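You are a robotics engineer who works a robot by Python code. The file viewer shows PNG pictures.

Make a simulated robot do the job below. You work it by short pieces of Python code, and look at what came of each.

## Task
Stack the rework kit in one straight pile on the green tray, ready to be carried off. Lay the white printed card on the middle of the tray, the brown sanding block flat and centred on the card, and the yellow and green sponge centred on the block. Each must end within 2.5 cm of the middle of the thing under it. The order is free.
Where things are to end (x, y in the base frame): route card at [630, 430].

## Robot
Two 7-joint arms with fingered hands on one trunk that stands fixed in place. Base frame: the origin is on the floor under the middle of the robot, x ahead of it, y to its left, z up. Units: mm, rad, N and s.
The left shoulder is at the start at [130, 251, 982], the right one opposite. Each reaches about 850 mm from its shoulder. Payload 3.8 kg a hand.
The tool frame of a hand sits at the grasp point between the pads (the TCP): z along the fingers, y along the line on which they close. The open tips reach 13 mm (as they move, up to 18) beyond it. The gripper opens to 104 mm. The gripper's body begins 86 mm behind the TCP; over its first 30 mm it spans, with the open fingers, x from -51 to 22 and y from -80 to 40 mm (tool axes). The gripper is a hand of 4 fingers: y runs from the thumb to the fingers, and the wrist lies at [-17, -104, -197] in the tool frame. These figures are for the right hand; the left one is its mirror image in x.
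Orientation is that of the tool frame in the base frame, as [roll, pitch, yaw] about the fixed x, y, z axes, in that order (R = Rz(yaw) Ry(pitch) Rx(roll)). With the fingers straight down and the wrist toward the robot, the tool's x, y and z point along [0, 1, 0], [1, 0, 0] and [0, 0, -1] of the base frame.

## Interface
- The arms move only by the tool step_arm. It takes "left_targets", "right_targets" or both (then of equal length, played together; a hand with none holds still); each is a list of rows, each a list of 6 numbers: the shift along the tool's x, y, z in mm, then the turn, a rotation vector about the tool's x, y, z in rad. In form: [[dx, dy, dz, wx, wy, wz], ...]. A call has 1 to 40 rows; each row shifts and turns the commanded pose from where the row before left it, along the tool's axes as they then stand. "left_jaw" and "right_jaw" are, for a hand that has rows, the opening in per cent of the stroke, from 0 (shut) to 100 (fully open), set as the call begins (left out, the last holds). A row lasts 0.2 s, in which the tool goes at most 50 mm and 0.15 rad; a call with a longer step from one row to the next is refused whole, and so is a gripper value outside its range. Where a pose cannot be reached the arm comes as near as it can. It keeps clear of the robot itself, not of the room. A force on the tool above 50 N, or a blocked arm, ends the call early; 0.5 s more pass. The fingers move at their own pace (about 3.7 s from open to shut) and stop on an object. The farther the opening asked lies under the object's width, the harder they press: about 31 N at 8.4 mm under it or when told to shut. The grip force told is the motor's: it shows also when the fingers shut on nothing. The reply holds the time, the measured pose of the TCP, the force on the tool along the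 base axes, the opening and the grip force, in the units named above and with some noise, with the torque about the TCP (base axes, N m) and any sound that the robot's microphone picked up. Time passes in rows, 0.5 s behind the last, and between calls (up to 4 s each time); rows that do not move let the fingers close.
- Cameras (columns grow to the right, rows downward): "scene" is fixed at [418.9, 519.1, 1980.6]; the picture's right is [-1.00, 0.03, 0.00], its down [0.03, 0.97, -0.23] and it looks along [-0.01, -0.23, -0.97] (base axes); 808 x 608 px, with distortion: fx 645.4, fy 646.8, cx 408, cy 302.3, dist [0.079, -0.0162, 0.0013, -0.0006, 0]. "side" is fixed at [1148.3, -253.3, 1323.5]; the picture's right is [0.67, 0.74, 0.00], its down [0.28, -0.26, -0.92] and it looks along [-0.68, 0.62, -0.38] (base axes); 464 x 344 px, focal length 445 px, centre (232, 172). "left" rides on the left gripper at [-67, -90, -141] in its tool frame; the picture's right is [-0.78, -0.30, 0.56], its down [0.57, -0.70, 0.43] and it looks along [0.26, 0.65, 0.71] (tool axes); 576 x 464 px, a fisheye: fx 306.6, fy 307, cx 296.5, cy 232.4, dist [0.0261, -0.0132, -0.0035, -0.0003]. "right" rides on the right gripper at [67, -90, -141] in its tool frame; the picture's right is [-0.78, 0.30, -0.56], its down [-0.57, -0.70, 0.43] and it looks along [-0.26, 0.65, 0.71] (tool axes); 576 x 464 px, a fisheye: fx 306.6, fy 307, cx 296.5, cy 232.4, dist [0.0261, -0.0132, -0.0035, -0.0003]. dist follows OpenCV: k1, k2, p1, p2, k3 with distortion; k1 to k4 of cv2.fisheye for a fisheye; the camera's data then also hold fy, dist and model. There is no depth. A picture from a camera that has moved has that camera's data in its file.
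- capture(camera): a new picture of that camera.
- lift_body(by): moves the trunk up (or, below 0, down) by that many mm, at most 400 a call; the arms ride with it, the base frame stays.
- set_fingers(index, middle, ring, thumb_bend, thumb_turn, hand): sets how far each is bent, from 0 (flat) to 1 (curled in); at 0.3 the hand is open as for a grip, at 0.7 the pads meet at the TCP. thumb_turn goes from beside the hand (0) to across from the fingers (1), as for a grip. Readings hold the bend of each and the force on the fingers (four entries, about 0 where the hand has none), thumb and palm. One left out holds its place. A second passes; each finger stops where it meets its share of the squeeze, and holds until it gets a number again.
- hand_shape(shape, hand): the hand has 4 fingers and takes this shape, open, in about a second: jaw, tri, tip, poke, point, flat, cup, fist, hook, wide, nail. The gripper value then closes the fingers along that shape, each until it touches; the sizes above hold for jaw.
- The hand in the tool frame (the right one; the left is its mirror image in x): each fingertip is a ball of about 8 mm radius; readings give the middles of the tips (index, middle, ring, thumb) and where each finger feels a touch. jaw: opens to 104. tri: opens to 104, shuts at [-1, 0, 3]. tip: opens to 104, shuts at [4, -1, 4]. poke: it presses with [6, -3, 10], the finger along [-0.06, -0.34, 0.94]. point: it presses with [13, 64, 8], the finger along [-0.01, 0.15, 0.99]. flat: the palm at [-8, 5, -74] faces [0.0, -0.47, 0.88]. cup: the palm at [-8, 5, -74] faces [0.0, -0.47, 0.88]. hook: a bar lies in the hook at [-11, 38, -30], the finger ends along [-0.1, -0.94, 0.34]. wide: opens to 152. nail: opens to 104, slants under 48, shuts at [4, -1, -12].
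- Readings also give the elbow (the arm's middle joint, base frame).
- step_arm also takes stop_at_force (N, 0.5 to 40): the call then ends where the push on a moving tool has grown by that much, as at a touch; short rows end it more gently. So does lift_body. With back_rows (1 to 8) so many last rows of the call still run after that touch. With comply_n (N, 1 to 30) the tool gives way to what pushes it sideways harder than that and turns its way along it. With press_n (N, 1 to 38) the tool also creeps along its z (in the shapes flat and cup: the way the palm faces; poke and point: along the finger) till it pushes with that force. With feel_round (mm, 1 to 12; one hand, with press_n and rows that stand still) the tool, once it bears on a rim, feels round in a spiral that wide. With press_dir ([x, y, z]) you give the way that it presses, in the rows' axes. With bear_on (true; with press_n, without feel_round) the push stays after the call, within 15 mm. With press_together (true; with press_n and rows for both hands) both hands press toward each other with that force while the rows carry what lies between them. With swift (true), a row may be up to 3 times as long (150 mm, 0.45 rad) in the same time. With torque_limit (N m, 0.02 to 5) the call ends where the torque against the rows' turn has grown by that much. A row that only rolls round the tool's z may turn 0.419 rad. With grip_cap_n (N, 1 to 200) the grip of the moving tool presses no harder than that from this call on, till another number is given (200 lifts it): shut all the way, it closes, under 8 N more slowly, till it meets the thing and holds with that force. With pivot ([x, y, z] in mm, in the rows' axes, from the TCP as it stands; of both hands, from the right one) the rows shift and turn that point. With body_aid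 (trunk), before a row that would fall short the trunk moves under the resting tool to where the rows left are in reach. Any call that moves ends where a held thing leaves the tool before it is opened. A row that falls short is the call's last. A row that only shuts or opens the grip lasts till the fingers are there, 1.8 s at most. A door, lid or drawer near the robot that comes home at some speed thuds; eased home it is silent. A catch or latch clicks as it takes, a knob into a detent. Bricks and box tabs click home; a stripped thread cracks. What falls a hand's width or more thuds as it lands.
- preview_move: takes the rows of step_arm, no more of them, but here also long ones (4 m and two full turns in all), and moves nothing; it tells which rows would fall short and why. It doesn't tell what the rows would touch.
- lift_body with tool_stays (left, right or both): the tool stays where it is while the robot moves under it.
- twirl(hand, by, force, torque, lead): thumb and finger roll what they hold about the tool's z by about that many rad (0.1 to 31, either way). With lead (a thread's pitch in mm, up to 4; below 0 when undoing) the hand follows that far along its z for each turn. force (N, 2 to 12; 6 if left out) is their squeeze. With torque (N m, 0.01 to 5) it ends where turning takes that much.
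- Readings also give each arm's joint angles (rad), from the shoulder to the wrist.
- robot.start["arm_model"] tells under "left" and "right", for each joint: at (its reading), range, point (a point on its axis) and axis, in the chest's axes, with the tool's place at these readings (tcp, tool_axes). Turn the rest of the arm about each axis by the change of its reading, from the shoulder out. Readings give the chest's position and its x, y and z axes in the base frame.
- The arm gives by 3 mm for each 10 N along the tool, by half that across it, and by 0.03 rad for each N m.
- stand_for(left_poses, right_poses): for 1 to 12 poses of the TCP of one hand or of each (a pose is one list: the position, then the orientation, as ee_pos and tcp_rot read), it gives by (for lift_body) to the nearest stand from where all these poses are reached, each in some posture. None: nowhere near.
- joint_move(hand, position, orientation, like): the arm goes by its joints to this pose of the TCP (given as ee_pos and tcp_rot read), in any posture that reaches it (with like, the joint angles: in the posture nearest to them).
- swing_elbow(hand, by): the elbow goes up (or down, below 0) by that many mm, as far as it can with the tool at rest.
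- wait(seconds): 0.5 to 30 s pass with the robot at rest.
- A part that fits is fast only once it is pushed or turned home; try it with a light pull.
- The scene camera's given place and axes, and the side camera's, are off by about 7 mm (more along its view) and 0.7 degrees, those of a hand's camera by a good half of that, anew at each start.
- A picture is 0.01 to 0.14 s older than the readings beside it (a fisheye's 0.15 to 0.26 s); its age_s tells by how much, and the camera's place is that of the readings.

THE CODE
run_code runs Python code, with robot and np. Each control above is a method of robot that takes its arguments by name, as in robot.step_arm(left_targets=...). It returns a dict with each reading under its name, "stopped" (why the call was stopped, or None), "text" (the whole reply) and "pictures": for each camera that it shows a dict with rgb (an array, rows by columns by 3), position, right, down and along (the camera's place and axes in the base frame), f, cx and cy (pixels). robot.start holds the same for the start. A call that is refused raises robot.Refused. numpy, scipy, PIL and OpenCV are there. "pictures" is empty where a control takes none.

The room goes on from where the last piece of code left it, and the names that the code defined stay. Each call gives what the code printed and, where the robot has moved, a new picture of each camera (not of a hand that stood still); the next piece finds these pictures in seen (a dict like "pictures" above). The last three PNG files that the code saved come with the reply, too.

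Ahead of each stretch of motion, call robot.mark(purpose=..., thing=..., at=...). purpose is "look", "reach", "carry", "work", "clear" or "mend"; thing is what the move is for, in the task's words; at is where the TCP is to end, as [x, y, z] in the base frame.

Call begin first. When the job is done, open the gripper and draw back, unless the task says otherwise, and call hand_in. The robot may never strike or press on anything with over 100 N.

Request:
begin()

```text
The code runs in /workdir/runs/start0.
clock: 0.0
left_ee_pos: [366.5, 472.6, 1146.1]
left_tcp_rot: [-3.141, 0.0, 1.571]
left_ft_force: [-0.3, -0.9, 0.0]
left_ft_torque: [0.01, -0.01, 0.02]
left_opening: 103.7
left_finger_force: 0.1
left_shape: jaw
left_bend: [0.3, 0.3, 0.3, 0.3, 0.98]
left_finger forces: [0.0, 0.0, 0.0, 0.1, 0.0, 0.1]
left_fingertips: [[-11.9, 59.6, 3.1], [10.6, 59.4, 3.8], [35.4, 60.7, -0.4], [0.4, -60.2, 1.5]]
left_joint angles: [0.576, 1.836, 0.829, 1.709, 1.899, -1.962, 0.356]
left_elbow: [122.5, 553.9, 1089.0]
right_ee_pos: [429.1, 42.5, 1097.2]
right_tcp_rot: [-3.14, 0.002, 1.571]
right_ft_force: [0.0, 0.4, -0.3]
right_ft_torque: [-0.01, 0.01, 0.02]
right_opening: 103.7
right_finger_force: 0.1
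right_shape: jaw
right_bend: [0.3, 0.3, 0.3, 0.3, 0.98]
right_finger forces: [0.0, 0.0, 0.0, 0.0, 0.1, 0.0]
right_fingertips: [[12.4, 58.8, 3.3], [-10.2, 60.0, 4.8], [-35.5, 59.5, -0.3], [0.4, -60.2, 1.1]]
right_joint angles: [2.498, 0.068, -1.127, 1.682, -1.541, 2.012, -1.525]
right_elbow: [384.0, -246.1, 1182.0]
trunk travel left (down, up): [-138.0, 618.0]
chest position: [114.1, 1.7, 987.5]
chest axes: [[0.9547, -0.0005, -0.2977], [0.0, 1.0, -0.0016], [0.2977, 0.0016, 0.9547]]
at 0 s; pictures: scene, right, left, side
```

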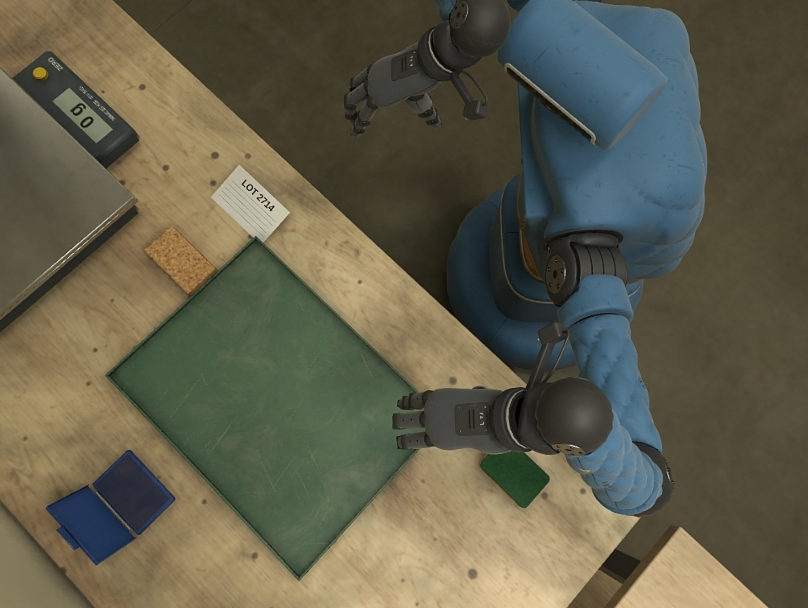

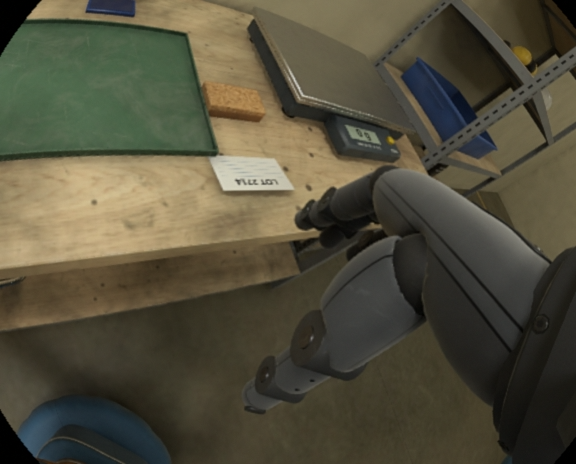

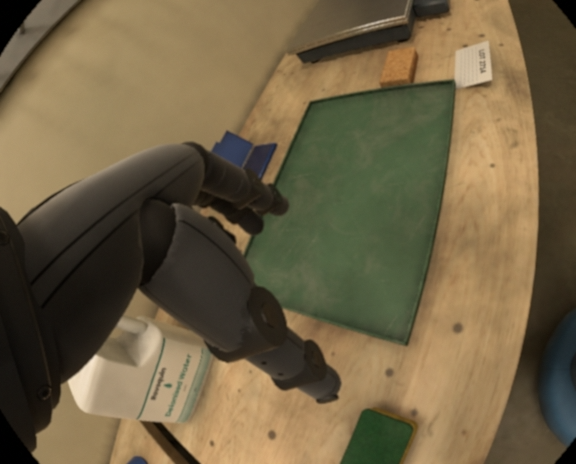

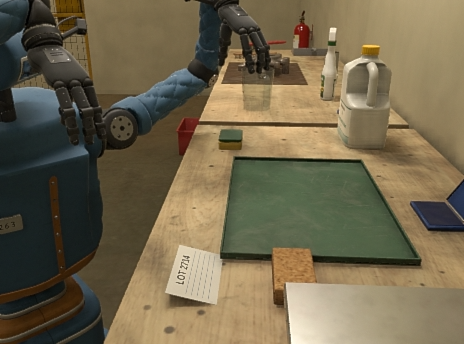

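```python
import cv2, os
from PIL import Image
S=robot.start
print(S.keys())
for k,p in S['pictures'].items():
    print(k,{a:(b if a!='rgb' else b.shape) for a,b in p.items()})
print(S['arm_model'])
def crop(p,box,s,name):
    im=Image.fromarray(p['rgb']).crop(box)
    im=im.resize((im.width*s,im.height*s),Image.BICUBIC); im.save(name)
P=S['pictures']
crop(P['scene'],(130,140,330,320),5,'a.png')
crop(P['side'],(150,220,340,330),6,'b.png')
crop(P['right'],(170,60,330,220),6,'c.png')
```

```text
dict_keys(['stopped', 'text', 'clock', 'left_ee_pos', 'left_tcp_rot', 'left_ft_force', 'left_ft_torque', 'left_opening', 'left_finger_force', 'left_shape', 'left_bend', 'left_finger forces', 'left_fingertips', 'left_joint angles', 'left_elbow', 'right_ee_pos', 'right_tcp_rot', 'right_ft_force', 'right_ft_torque', 'right_opening', 'right_finger_force', 'right_shape', 'right_bend', 'right_finger forces', 'right_fingertips', 'right_joint angles', 'right_elbow', 'trunk travel left (down, up)', 'chest position', 'chest axes', 'pictures', 'arm_model'])
scene {'position': array([ 418.9,  519.1, 1980.6]), 'right': array([-0.9996,  0.0272,  0.    ]), 'down': array([ 0.0265,  0.972 , -0.2335]), 'along': array([-0.0064, -0.2334, -0.9724]), 'f': 645.4, 'cx': 408.0, 'cy': 302.3, 'fy': 646.8, 'dist': array([ 0.079 , -0.0162,  0.0013, -0.0006,  0.    ]), 'model': 'radial', 'age_s': 0.083, 'rgb': (608, 808, 3)}
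right {'position': array([ 339.5,  108.9, 1236.5]), 'right': array([ 0.2966, -0.7755,  0.5574]), 'down': array([-0.7021, -0.5727, -0.4232]), 'along': array([ 0.6475, -0.2658, -0.7143]), 'f': 306.6, 'cx': 296.5, 'cy': 232.4, 'fy': 307.0, 'dist': array([ 0.0261, -0.0132, -0.0035, -0.0003]), 'model': 'fisheye', 'age_s': 0.197, 'rgb': (464, 576, 3)}
left {'position': array([ 276.9,  405.3, 1286.6]), 'right': array([-0.2971, -0.7761, -0.5562]), 'down': array([-0.7005,  0.573 , -0.4254]), 'along': array([ 0.6488,  0.2633, -0.714 ]), 'f': 306.6, 'cx': 296.5, 'cy': 232.4, 'fy': 307.0, 'dist': array([ 0.0261, -0.0132, -0.0035, -0.0003]), 'model': 'fisheye', 'age_s': 0.173, 'rgb': (464, 576, 3)}
side {'position': array([1148.3, -253.3, 1323.5]), 'right': array([0.6722, 0.7403, 0.    ]), 'down': array([ 0.282 , -0.2561, -0.9246]), 'along': array([-0.6845,  0.6215, -0.3809]), 'f': 445.1, 'cx': 232.0, 'cy': 172.0, 'age_s': 0.113, 'rgb': (344, 464, 3)}
{'left': {'at': [0.57561, 1.83556, 0.82938, 1.7085, 1.89944, -1.96158, 0.35675], 'range': [[-1.15192, 2.96706], [-0.40143, 2.56563], [-2.56563, 2.56563], [0.03491, 2.51327], [-2.86234, 2.86234], [-2.00713, 2.00713], [-3.00197, 3.00197]], 'point': [[15.9, 180.0, 0.4], [15.9, 249.0, 0.5], [2.0, 342.3, 21.8], [-25.3, 554.3, 100.2], [-10.4, 550.8, 198.7], [28.8, 485.0, 386.0], [73.6, 485.1, 354.1]], 'axis': [[0.0005, -1.0, -0.0016], [0.8368, -0.0005, 0.5475], [0.1438, -0.9647, -0.2205], [0.9739, 0.1775, -0.1413], [-0.1936, 0.3251, -0.9256], [-0.2023, -0.9364, -0.2866], [-0.8139, -0.002, 0.5809]], 'slides': [False, False, False, False, False, False, False], 'tcp': [187.5, 468.7, 229.9], 'tool_axes': [[-0.0006, 1.0, 0.0025], [0.9538, -0.0002, 0.3004], [0.3004, 0.0026, -0.9538]]}, 'right': {'at': [2.49687, 0.06807, -1.12661, 1.68197, -1.54095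, 2.01289, -1.52524], 'range': [[-1.15192, 2.96706], [-0.40143, 2.56563], [-2.56563, 2.56563], [0.03491, 2.51327], [-2.86234, 2.86234], [-2.00713, 2.00713], [-3.00197, 3.00197]], 'point': [[16.1, -183.3, -0.2], [16.1, -252.3, -0.3], [73.8, -258.9, 77.1], [199.3, -247.9, 266.6], [180.4, -161.0, 311.8], [105.0, 21.6, 355.7], [149.8, 21.7, 323.7]], 'axis': [[0.0005, -1.0, -0.0016], [0.8016, 0.0013, -0.5979], [0.5965, -0.069, 0.7996], [-0.7411, -0.4299, 0.5158], [-0.3724, 0.9023, 0.217], [-0.5805, -0.0441, -0.813], [0.8138, 0.0015, -0.5811]], 'slides': [False, False, False, False, False, False, False], 'tcp': [263.6, 38.8, 199.6], 'tool_axes': [[-0.0004, 1.0, 0.002], [0.9539, -0.0002, 0.3002], [0.3002, 0.002, -0.9539]]}}
at 0 s; pictures: a.png, b.png, c.png
```

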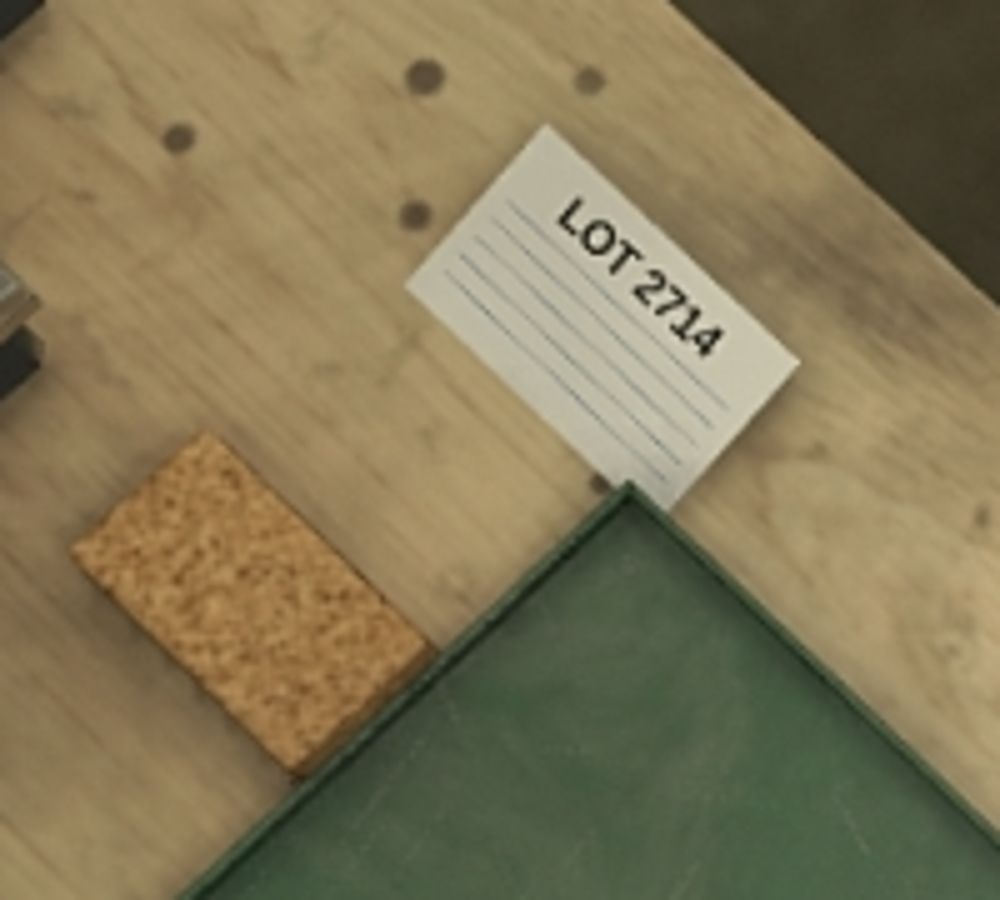

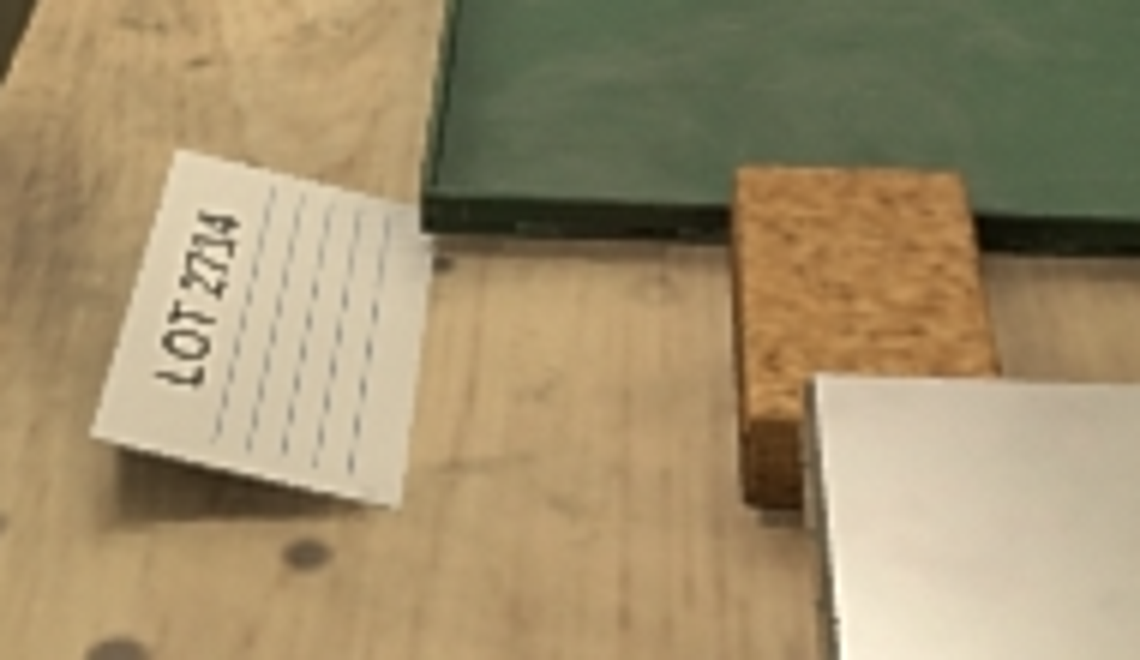

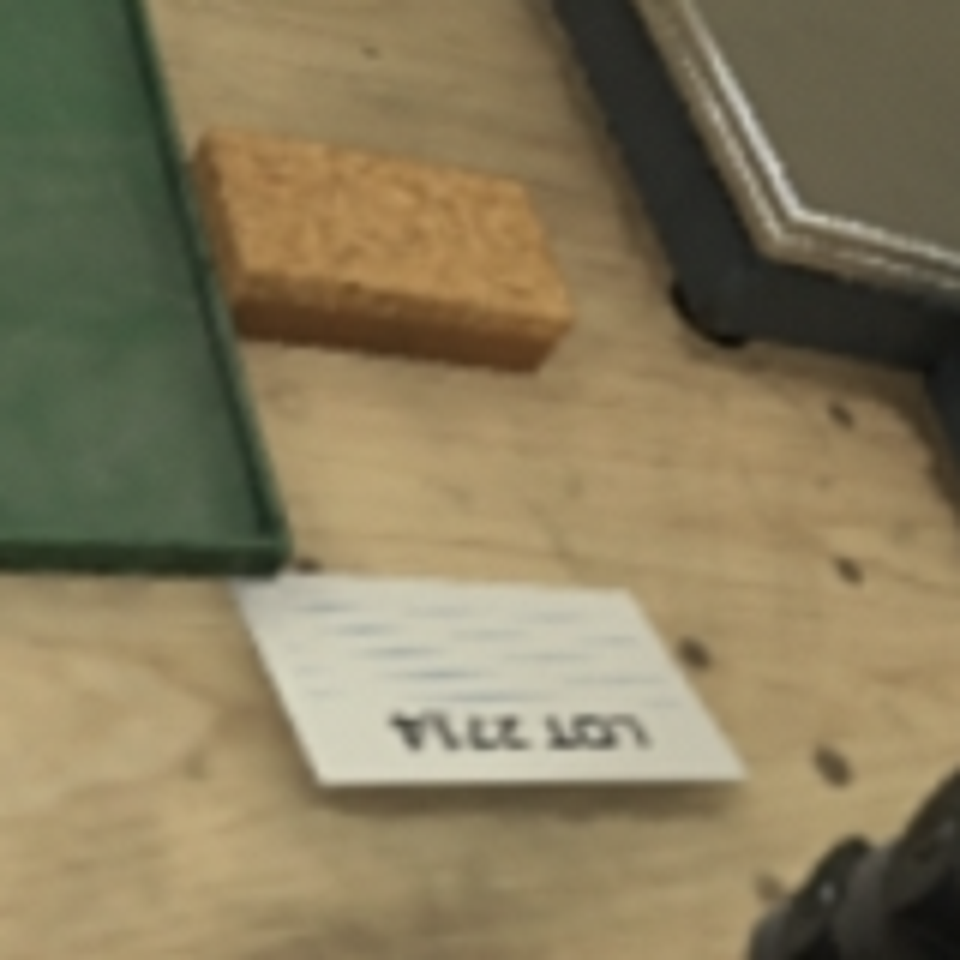

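```python
from scipy.spatial.transform import Rotation as Rot
from scipy.optimize import least_squares
def K(p): return np.array([[p['f'],0,p['cx']],[0,p.get('fy',p['f']),p['cy']],[0,0,1.]])
def Rc(p): return np.array([p['right'],p['down'],p['along']],float)
def ray(p,uv):
    uv=np.array(uv,float).reshape(1,1,2)
    if p.get('model')=='fisheye':
        n=cv2.fisheye.undistortPoints(uv,K(p),np.array(p['dist'],float))[0,0]
    elif 'dist' in p:
        n=cv2.undistortPoints(uv,K(p),np.array(p['dist'],float))[0,0]
    else:
        n=np.array([(uv[0,0,0]-p['cx'])/p['f'],(uv[0,0,1]-p['cy'])/p['f']])
    d=Rc(p).T@np.array([n[0],n[1],1]); return np.array(p['position'],float),d/np.linalg.norm(d)
def proj(p,X):
    X=np.atleast_2d(np.array(X,float)); c=(X-p['position'])@Rc(p).T
    if p.get('model')=='fisheye':
        r=np.hypot(c[:,0],c[:,1]); th=np.arctan2(r,c[:,2]); k=p['dist']
        td=th*(1+k[0]*th**2+k[1]*th**4+k[2]*th**6+k[3]*th**8)
        return np.c_[p['cx']+p['f']*td*c[:,0]/r,p['cy']+p['fy']*td*c[:,1]/r]
    uv,_=cv2.projectPoints(c.reshape(-1,1,3),np.zeros(3),np.zeros(3),K(p),np.array(p.get('dist',np.zeros(5)),float))
    return uv[:,0]
def onz(p,uv,z):
    o,d=ray(p,uv); return o+d*(z-o[2])/d[2]
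def tri(obs):
    A=np.zeros((3,3));b=np.zeros(3)
    rs=[ray(p,uv) for p,uv in obs]
    for o,d in rs:
        M=np.eye(3)-np.outer(d,d);A+=M;b+=M@o
    X=np.linalg.solve(A,b)
    return X.round(1),[round(float(np.linalg.norm(np.cross(X-o,d))),1) for o,d in rs]
def u(box,s,pt): return (box[0]+(pt[0]+.5)/s-.5, box[1]+(pt[1]+.5)/s-.5)
sc=lambda x,y:(P['scene'],u((130,140),5,(x,y)))
sd=lambda x,y:(P['side'],u((150,220),6,(x,y)))
rt=lambda x,y:(P['right'],u((170,60),6,(x,y)))
print('card A (L top)',tri([sc(546,123),sd(91,435),rt(748,779)]))
print('card B (4 top)',tri([sc(801,362),sd(177,150),rt(320,783)]))
print('card C (L bottom)',tri([sc(405,287),sd(399,507),rt(629,591)]))
print('tray corner',tri([sc(630,481),sd(422,196),rt(290,545)]))
print('knot1',tri([sc(415,215),sd(306,553),rt(694,653)]))
print('knot2',tri([sc(425,76),sd(118,655),rt(832,766)]))
print('knot3',tri([sc(600,484),sd(443,264),rt(305,566)]))
print('block1',tri([sc(207,430),sd(748,420),rt(573,320)]))
print('block2',tri([sc(430,640),sd(737,168),rt(235,290)]))
print('block3',tri([sc(292,770),sd(962,174),rt(208,130)]))
crop(P['scene'],(380,380,600,560),5,'a.png')
crop(P['side'],(190,110,440,280),5,'b.png')
crop(P['left'],(280,20,540,464),3,'c.png')
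```

```text
card A (L top) (array([699.4,  19.4, 926.2]), [9.4, 5.1, 7.2])
card B (4 top) (array([610.1, 108.6, 926.9]), [7.9, 5.4, 6.0])
card C (L bottom) (array([751.5,  70.8, 908.5]), [8.4, 4.4, 6.9])
tray corner (array([668.9, 148.8, 922.4]), [7.9, 4.8, 6.2])
knot1 (array([748.9,  44.7, 907.9]), [9.4, 4.5, 7.6])
knot2 (array([747.2,  -7.2, 908.2]), [10.2, 5.0, 7.9])
knot3 (array([681.9, 144.7, 908.1]), [8.1, 5.1, 6.8])
block1 (array([807.1, 131.6, 933.2]), [8.5, 3.9, 7.8])
block2 (array([729.6, 207.3, 931.5]), [9.0, 7.1, 9.3])
block3 (array([773.9, 249.7, 933.5]), [6.8, 5.6, 6.9])
at 0 s; pictures: a.png, b.png, c.png
```

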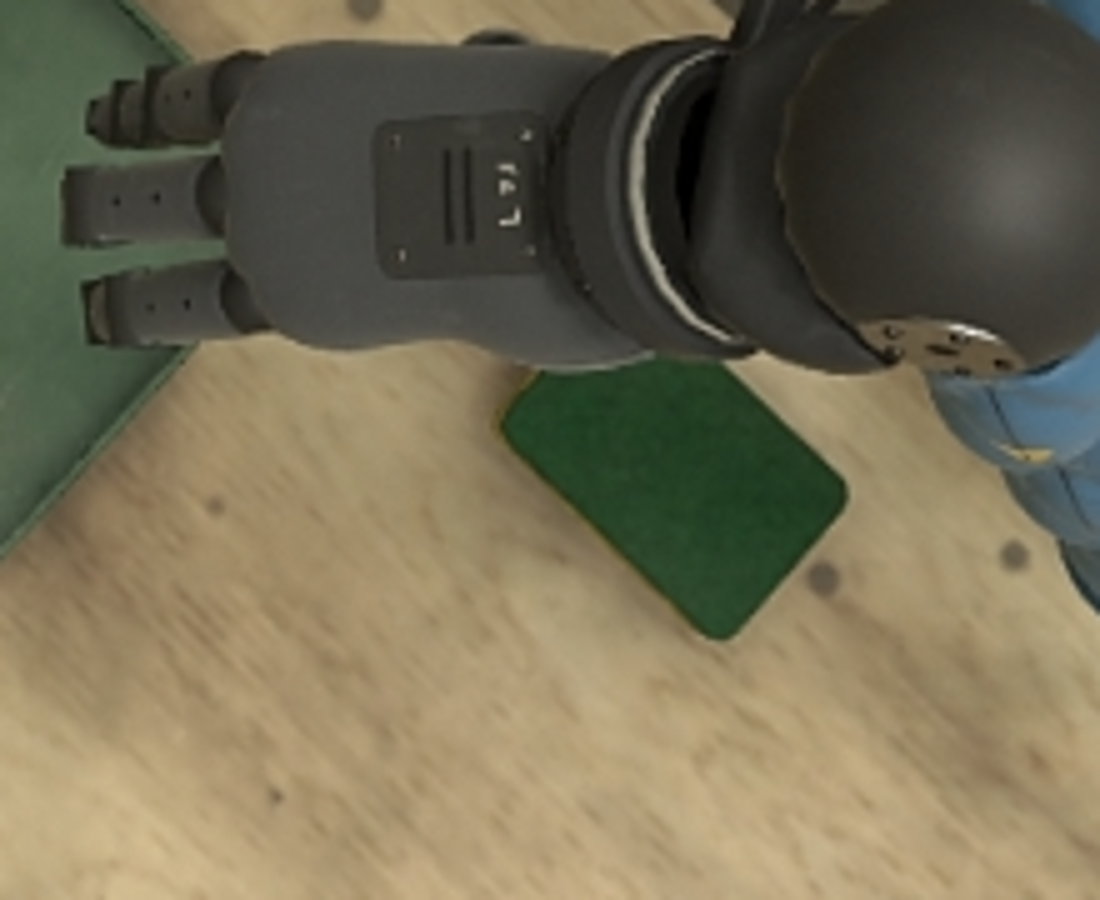

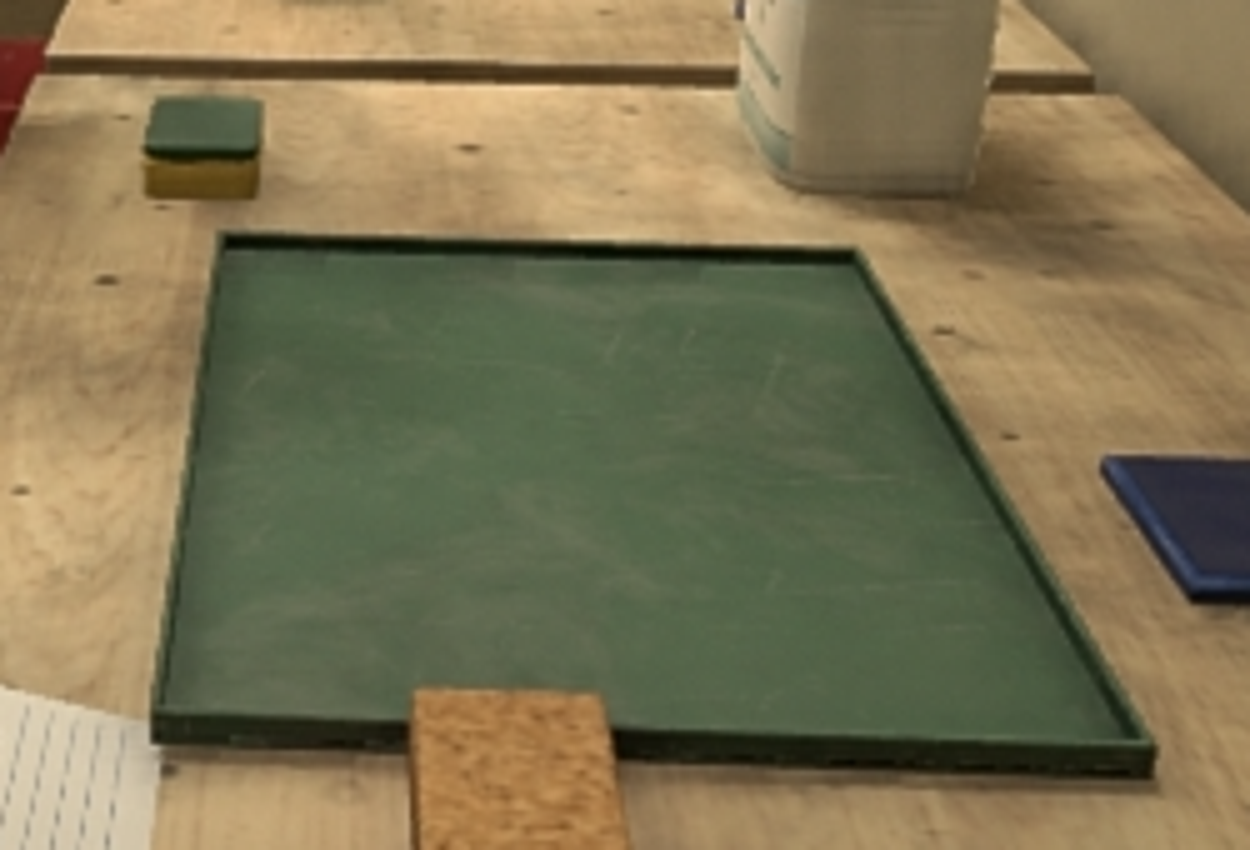

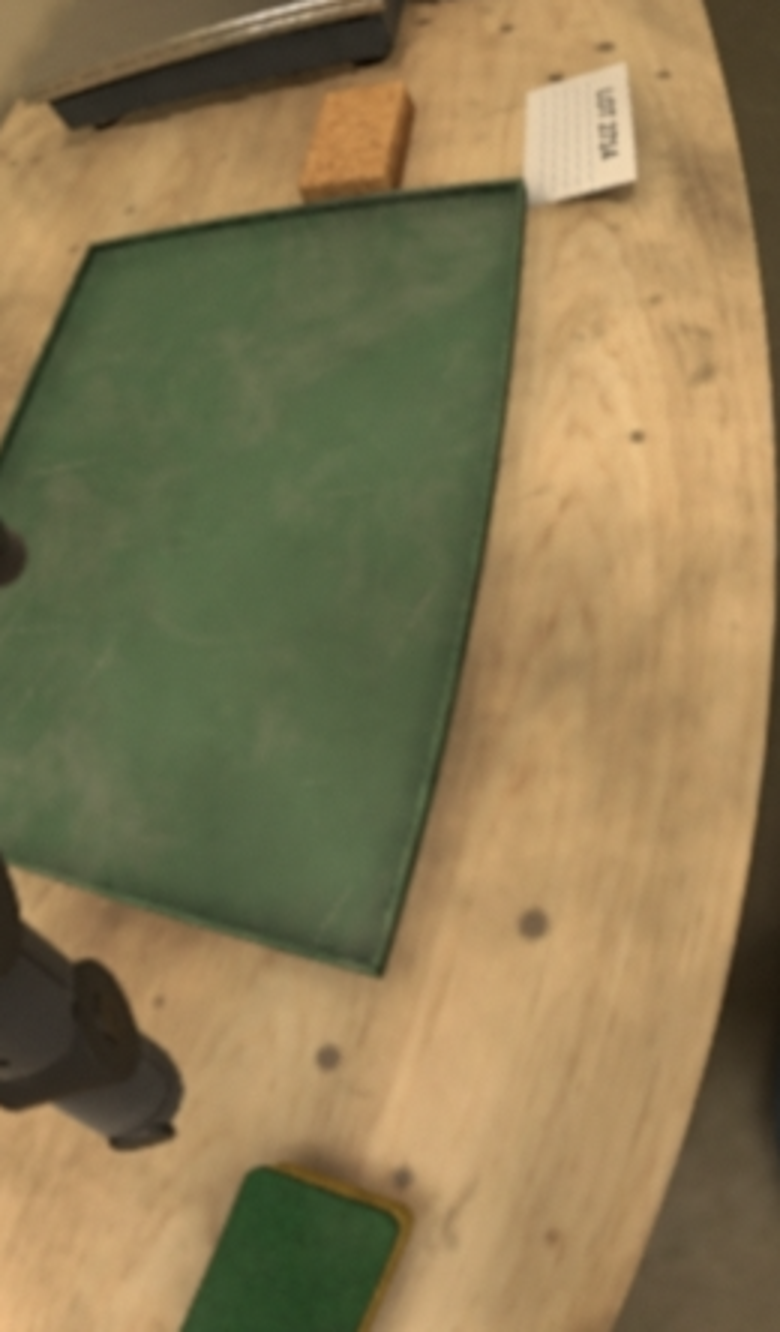

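```python
def avg(cam,n=8):
    ims=[robot.capture(camera=cam)['pictures'][cam] for _ in range(n)]
    p=dict(ims[-1]); p['rgbf']=np.mean([i['rgb'].astype(float) for i in ims],0); p['rgb']=p['rgbf'].round().astype(np.uint8)
    for k in ['position','right','down','along']: p[k]=np.mean([i[k] for i in ims],0)
    return p
A0={c:avg(c) for c in ['scene','side','left','right']}
def cropg(p,box,s,name,g=1.0):
    a=(255*(p['rgbf']/255)**g).astype(np.uint8) if 'rgbf' in p else (255*(p['rgb']/255.)**g).astype(np.uint8)
    im=Image.fromarray(a).crop(box)
    im=im.resize((im.width*s,im.height*s),Image.LANCZOS); im.save(name)
cropg(A0['side'],(150,235,240,320),12,'a.png',0.7)
cropg(A0['left'],(435,25,515,105),12,'b.png',0.9)
cropg(A0['right'],(195,135,310,215),10,'c.png',0.8)
for c in A0: print(c,A0[c]['position'],A0[c]['along'])
```

```text
scene [ 418.9  519.1 1980.6] [-0.0064 -0.2334 -0.9724]
side [1148.3 -253.3 1323.5] [-0.6845  0.6215 -0.3809]
left [ 276.9  405.3 1286.6] [ 0.6488  0.2633 -0.714 ]
right [ 339.5  108.9 1236.5] [ 0.6475 -0.2658 -0.7143]
at 0 s; pictures: a.png, b.png, c.png
```

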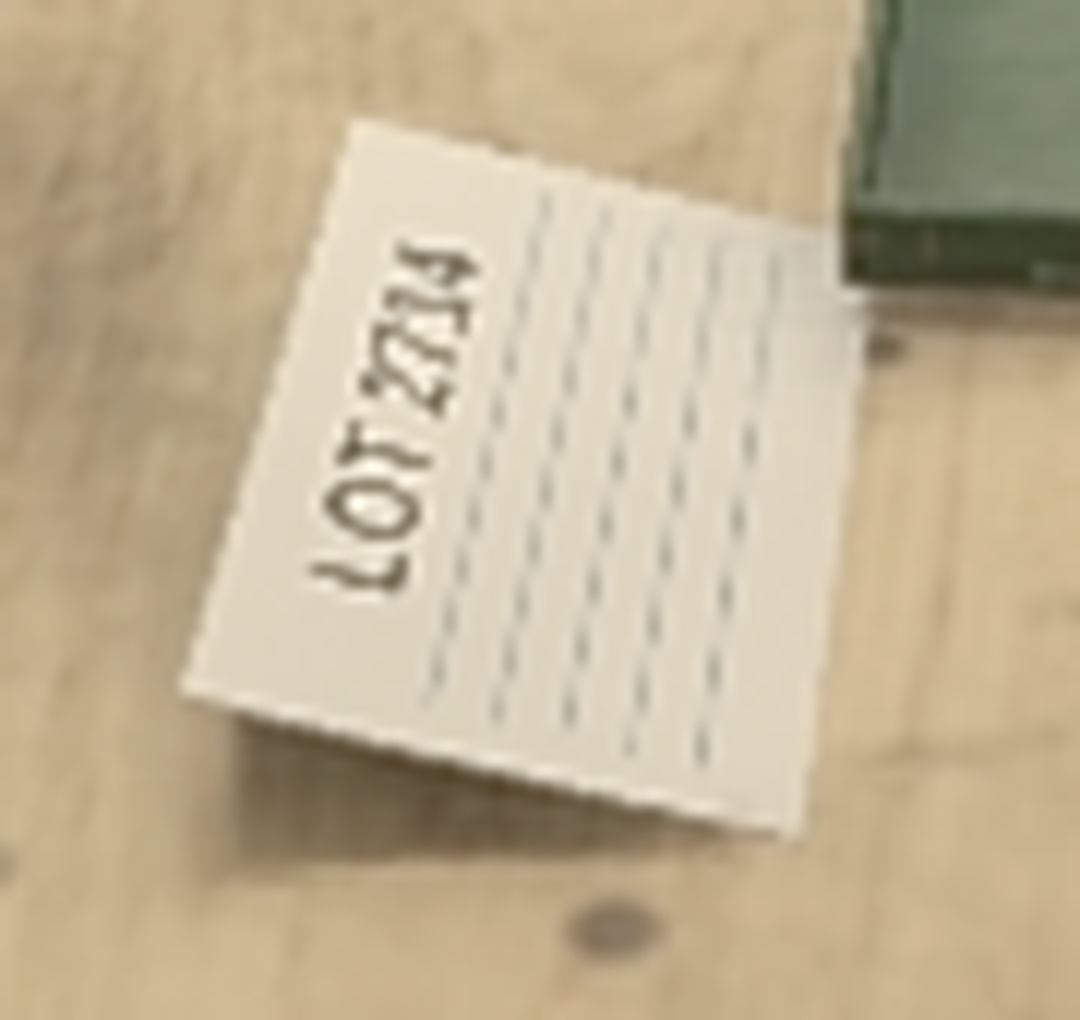

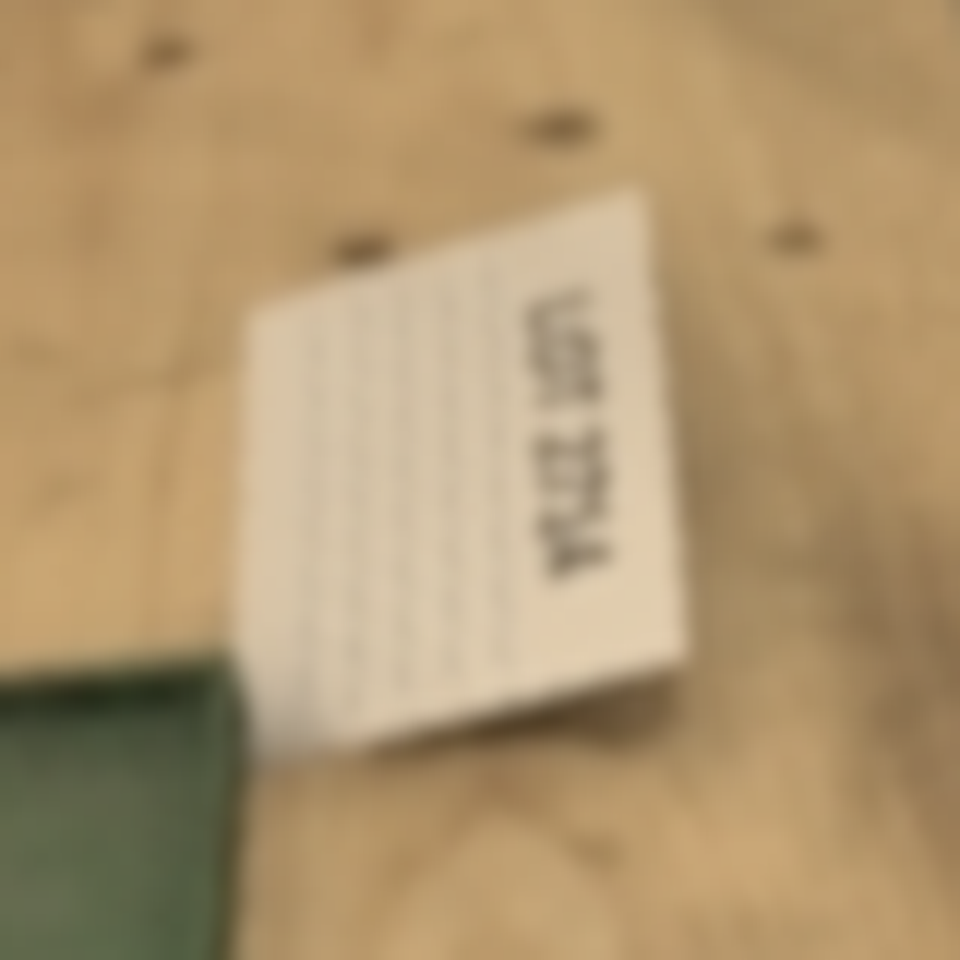

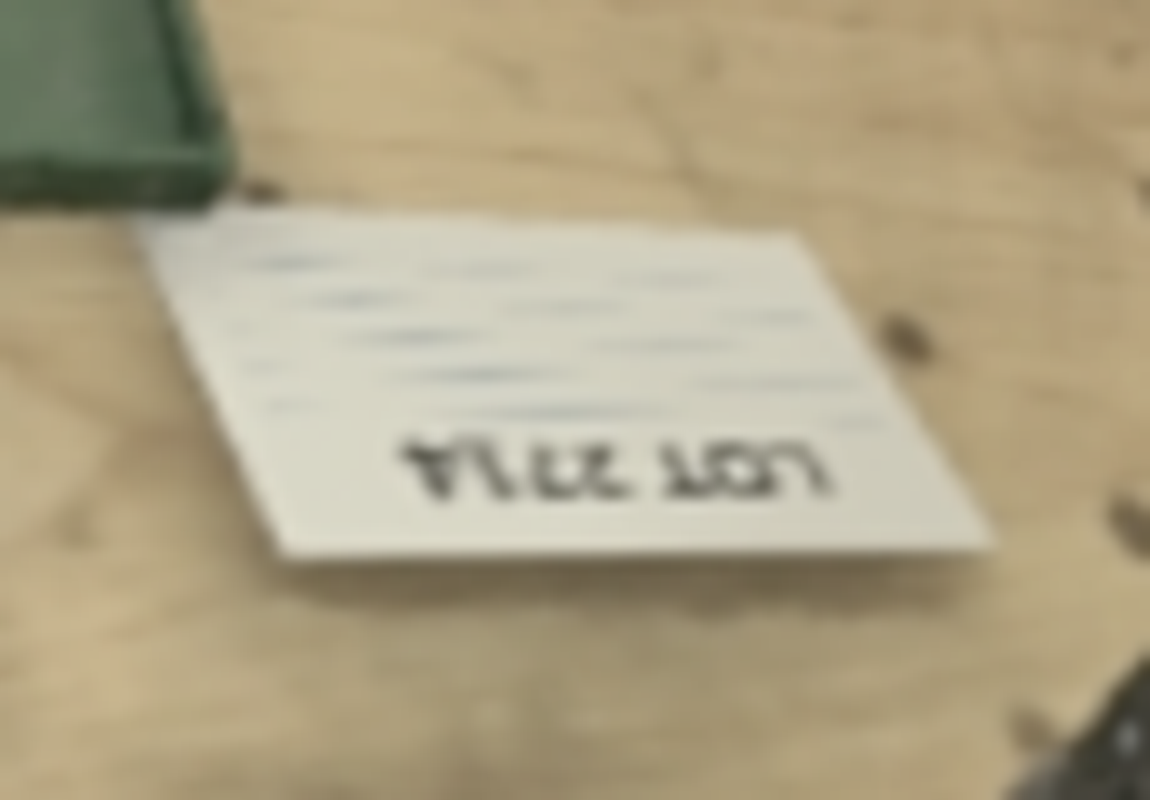

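```python
def pose(r,h):
    return np.array(r[h+'_ee_pos'],float),Rot.from_euler('xyz',r[h+'_tcp_rot']).as_matrix()
def tipsW(r,h):
    p,R=pose(r,h); return p+np.array(r[h+'_fingertips'])@R.T
def view(p,box,s,name,pts=None,g=1.0,polys=None):
    a=(255*((p['rgbf'] if 'rgbf' in p else p['rgb'])/255.)**g).astype(np.uint8)
    im=Image.fromarray(a).crop(box); im=np.array(im.resize((int(im.width*s),int(im.height*s)),Image.LANCZOS))
    f=lambda X:((proj(p,X)-np.array(box[:2])+.5)*s-.5)
    if pts is not None:
        for q in f(pts): cv2.circle(im,(int(round(q[0])),int(round(q[1]))),3,(255,0,0),-1)
    for pl in polys or []:
        pl=np.array(pl,float); d=np.concatenate([np.linspace(pl[i],pl[(i+1)%len(pl)],12) for i in range(len(pl))])
        cv2.polylines(im,[f(d).round().astype(np.int32)],True,(255,0,255),1,cv2.LINE_AA)
    if name: Image.fromarray(im).save(name)
    return im
T=np.r_[tipsW(S,'left'),tipsW(S,'right')]
view(A0['scene'],(330,10,500,150),7,'a.png',T,0.6)
view(A0['left'],(130,130,370,420),4,'b.png',T[:4],0.6)
view(A0['right'],(220,150,460,430),4,'c.png',T[4:],0.6)
```

```text
at 0 s; pictures: a.png, b.png, c.png
```

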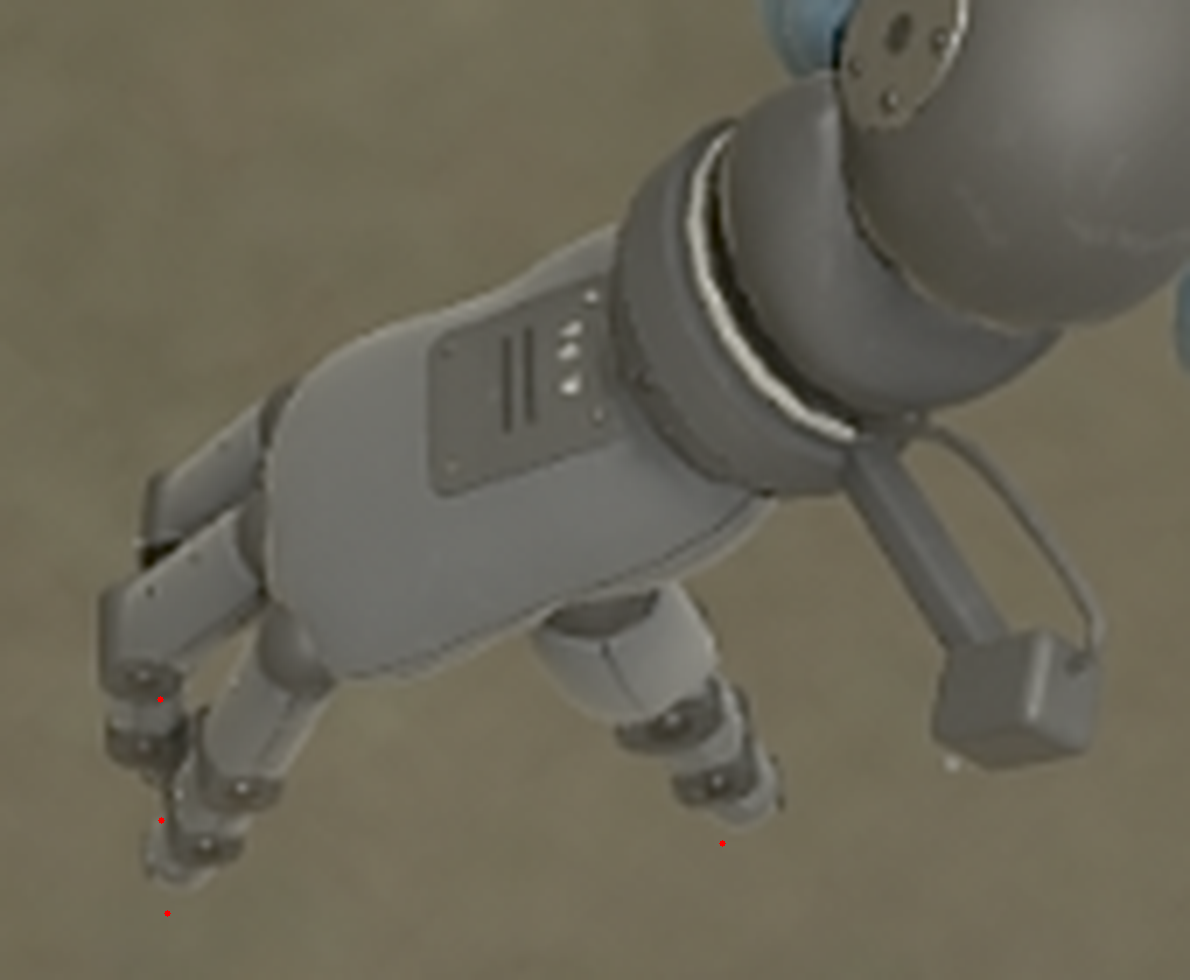

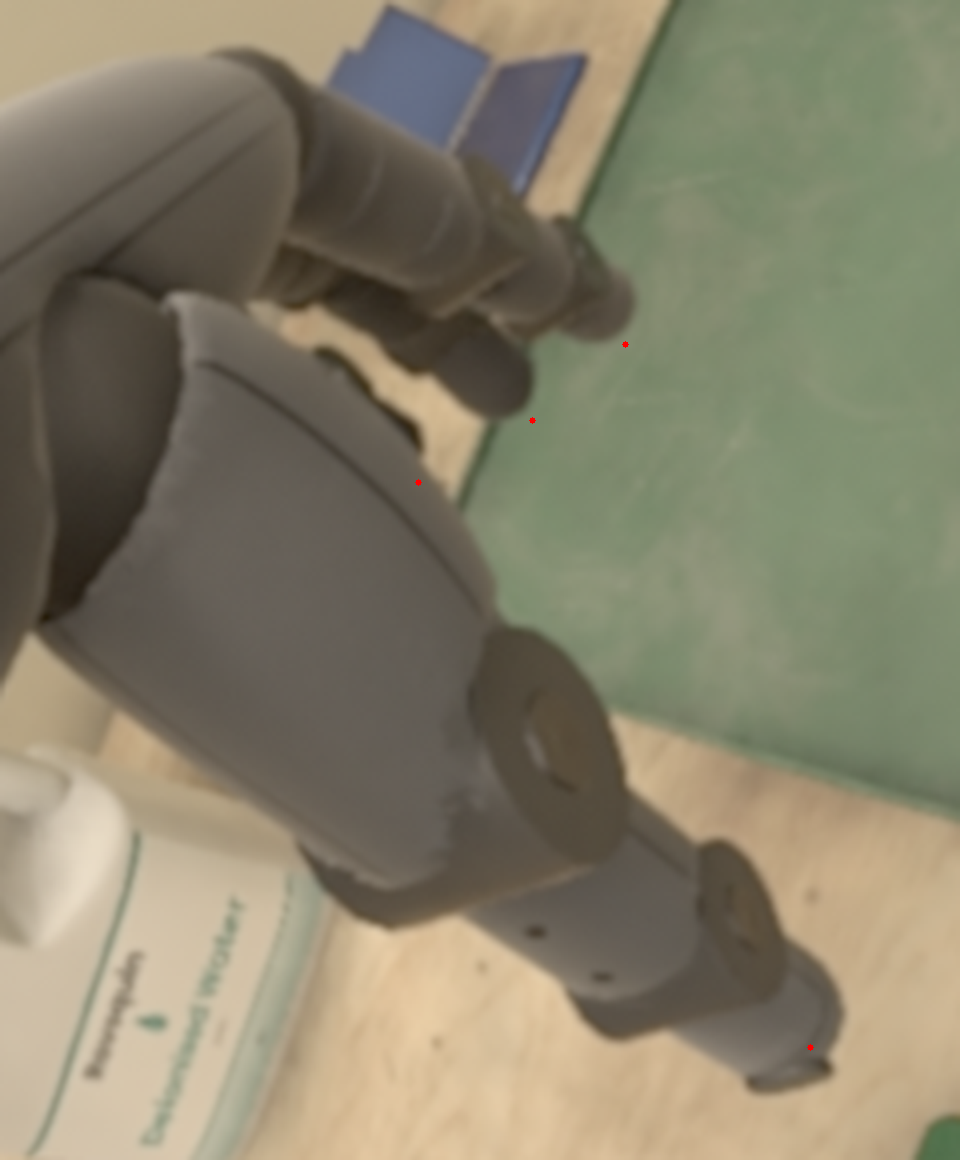

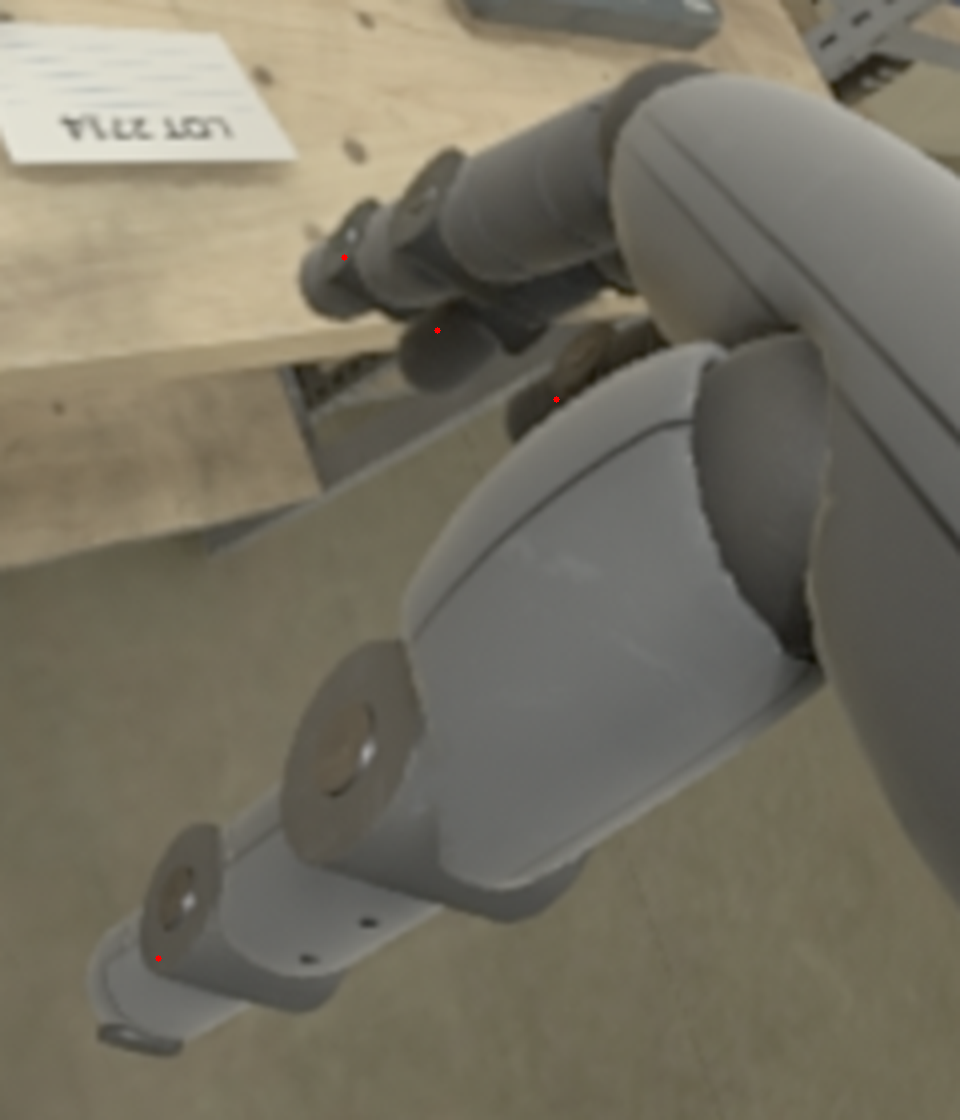

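```python
eu=np.array([-1,1,0])/2**.5; en=np.array([1,1,0])/2**.5; ez=np.array([0,0,1.])
def rect(p,z,u0,u1,n0,n1,s):
    U,N=np.meshgrid(np.arange(u1,u0,-1/s),np.arange(n1,n0,-1/s))
    X=U[...,None]*eu+N[...,None]*en+z*ez
    uv=proj(p,X.reshape(-1,3)).reshape(U.shape+(2,)).astype(np.float32)
    return cv2.remap(p['rgb'],uv[...,0],uv[...,1],cv2.INTER_CUBIC)
ims=[rect(A0[c],908,-700,450,400,1100,1) for c in ['scene','side','left','right']]
Image.fromarray(np.vstack(ims[:2])).save('a.png')
Image.fromarray(np.vstack(ims[2:])).save('b.png')
i1=view(A0['side'],(20,80,130,170),6,None,T,0.55);i2=view(A0['side'],(200,10,310,100),6,None,T,0.55)
i3=view(A0['scene'],(380,375,490,465),6,None,T,0.55);i4=view(A0['scene'],(335,65,445,155),6,None,T,0.55)
Image.fromarray(np.vstack([np.hstack([i1,i2]),np.hstack([i3,i4])])).save('c.png')
```

```text
at 0 s; pictures: a.png, b.png, c.png
```

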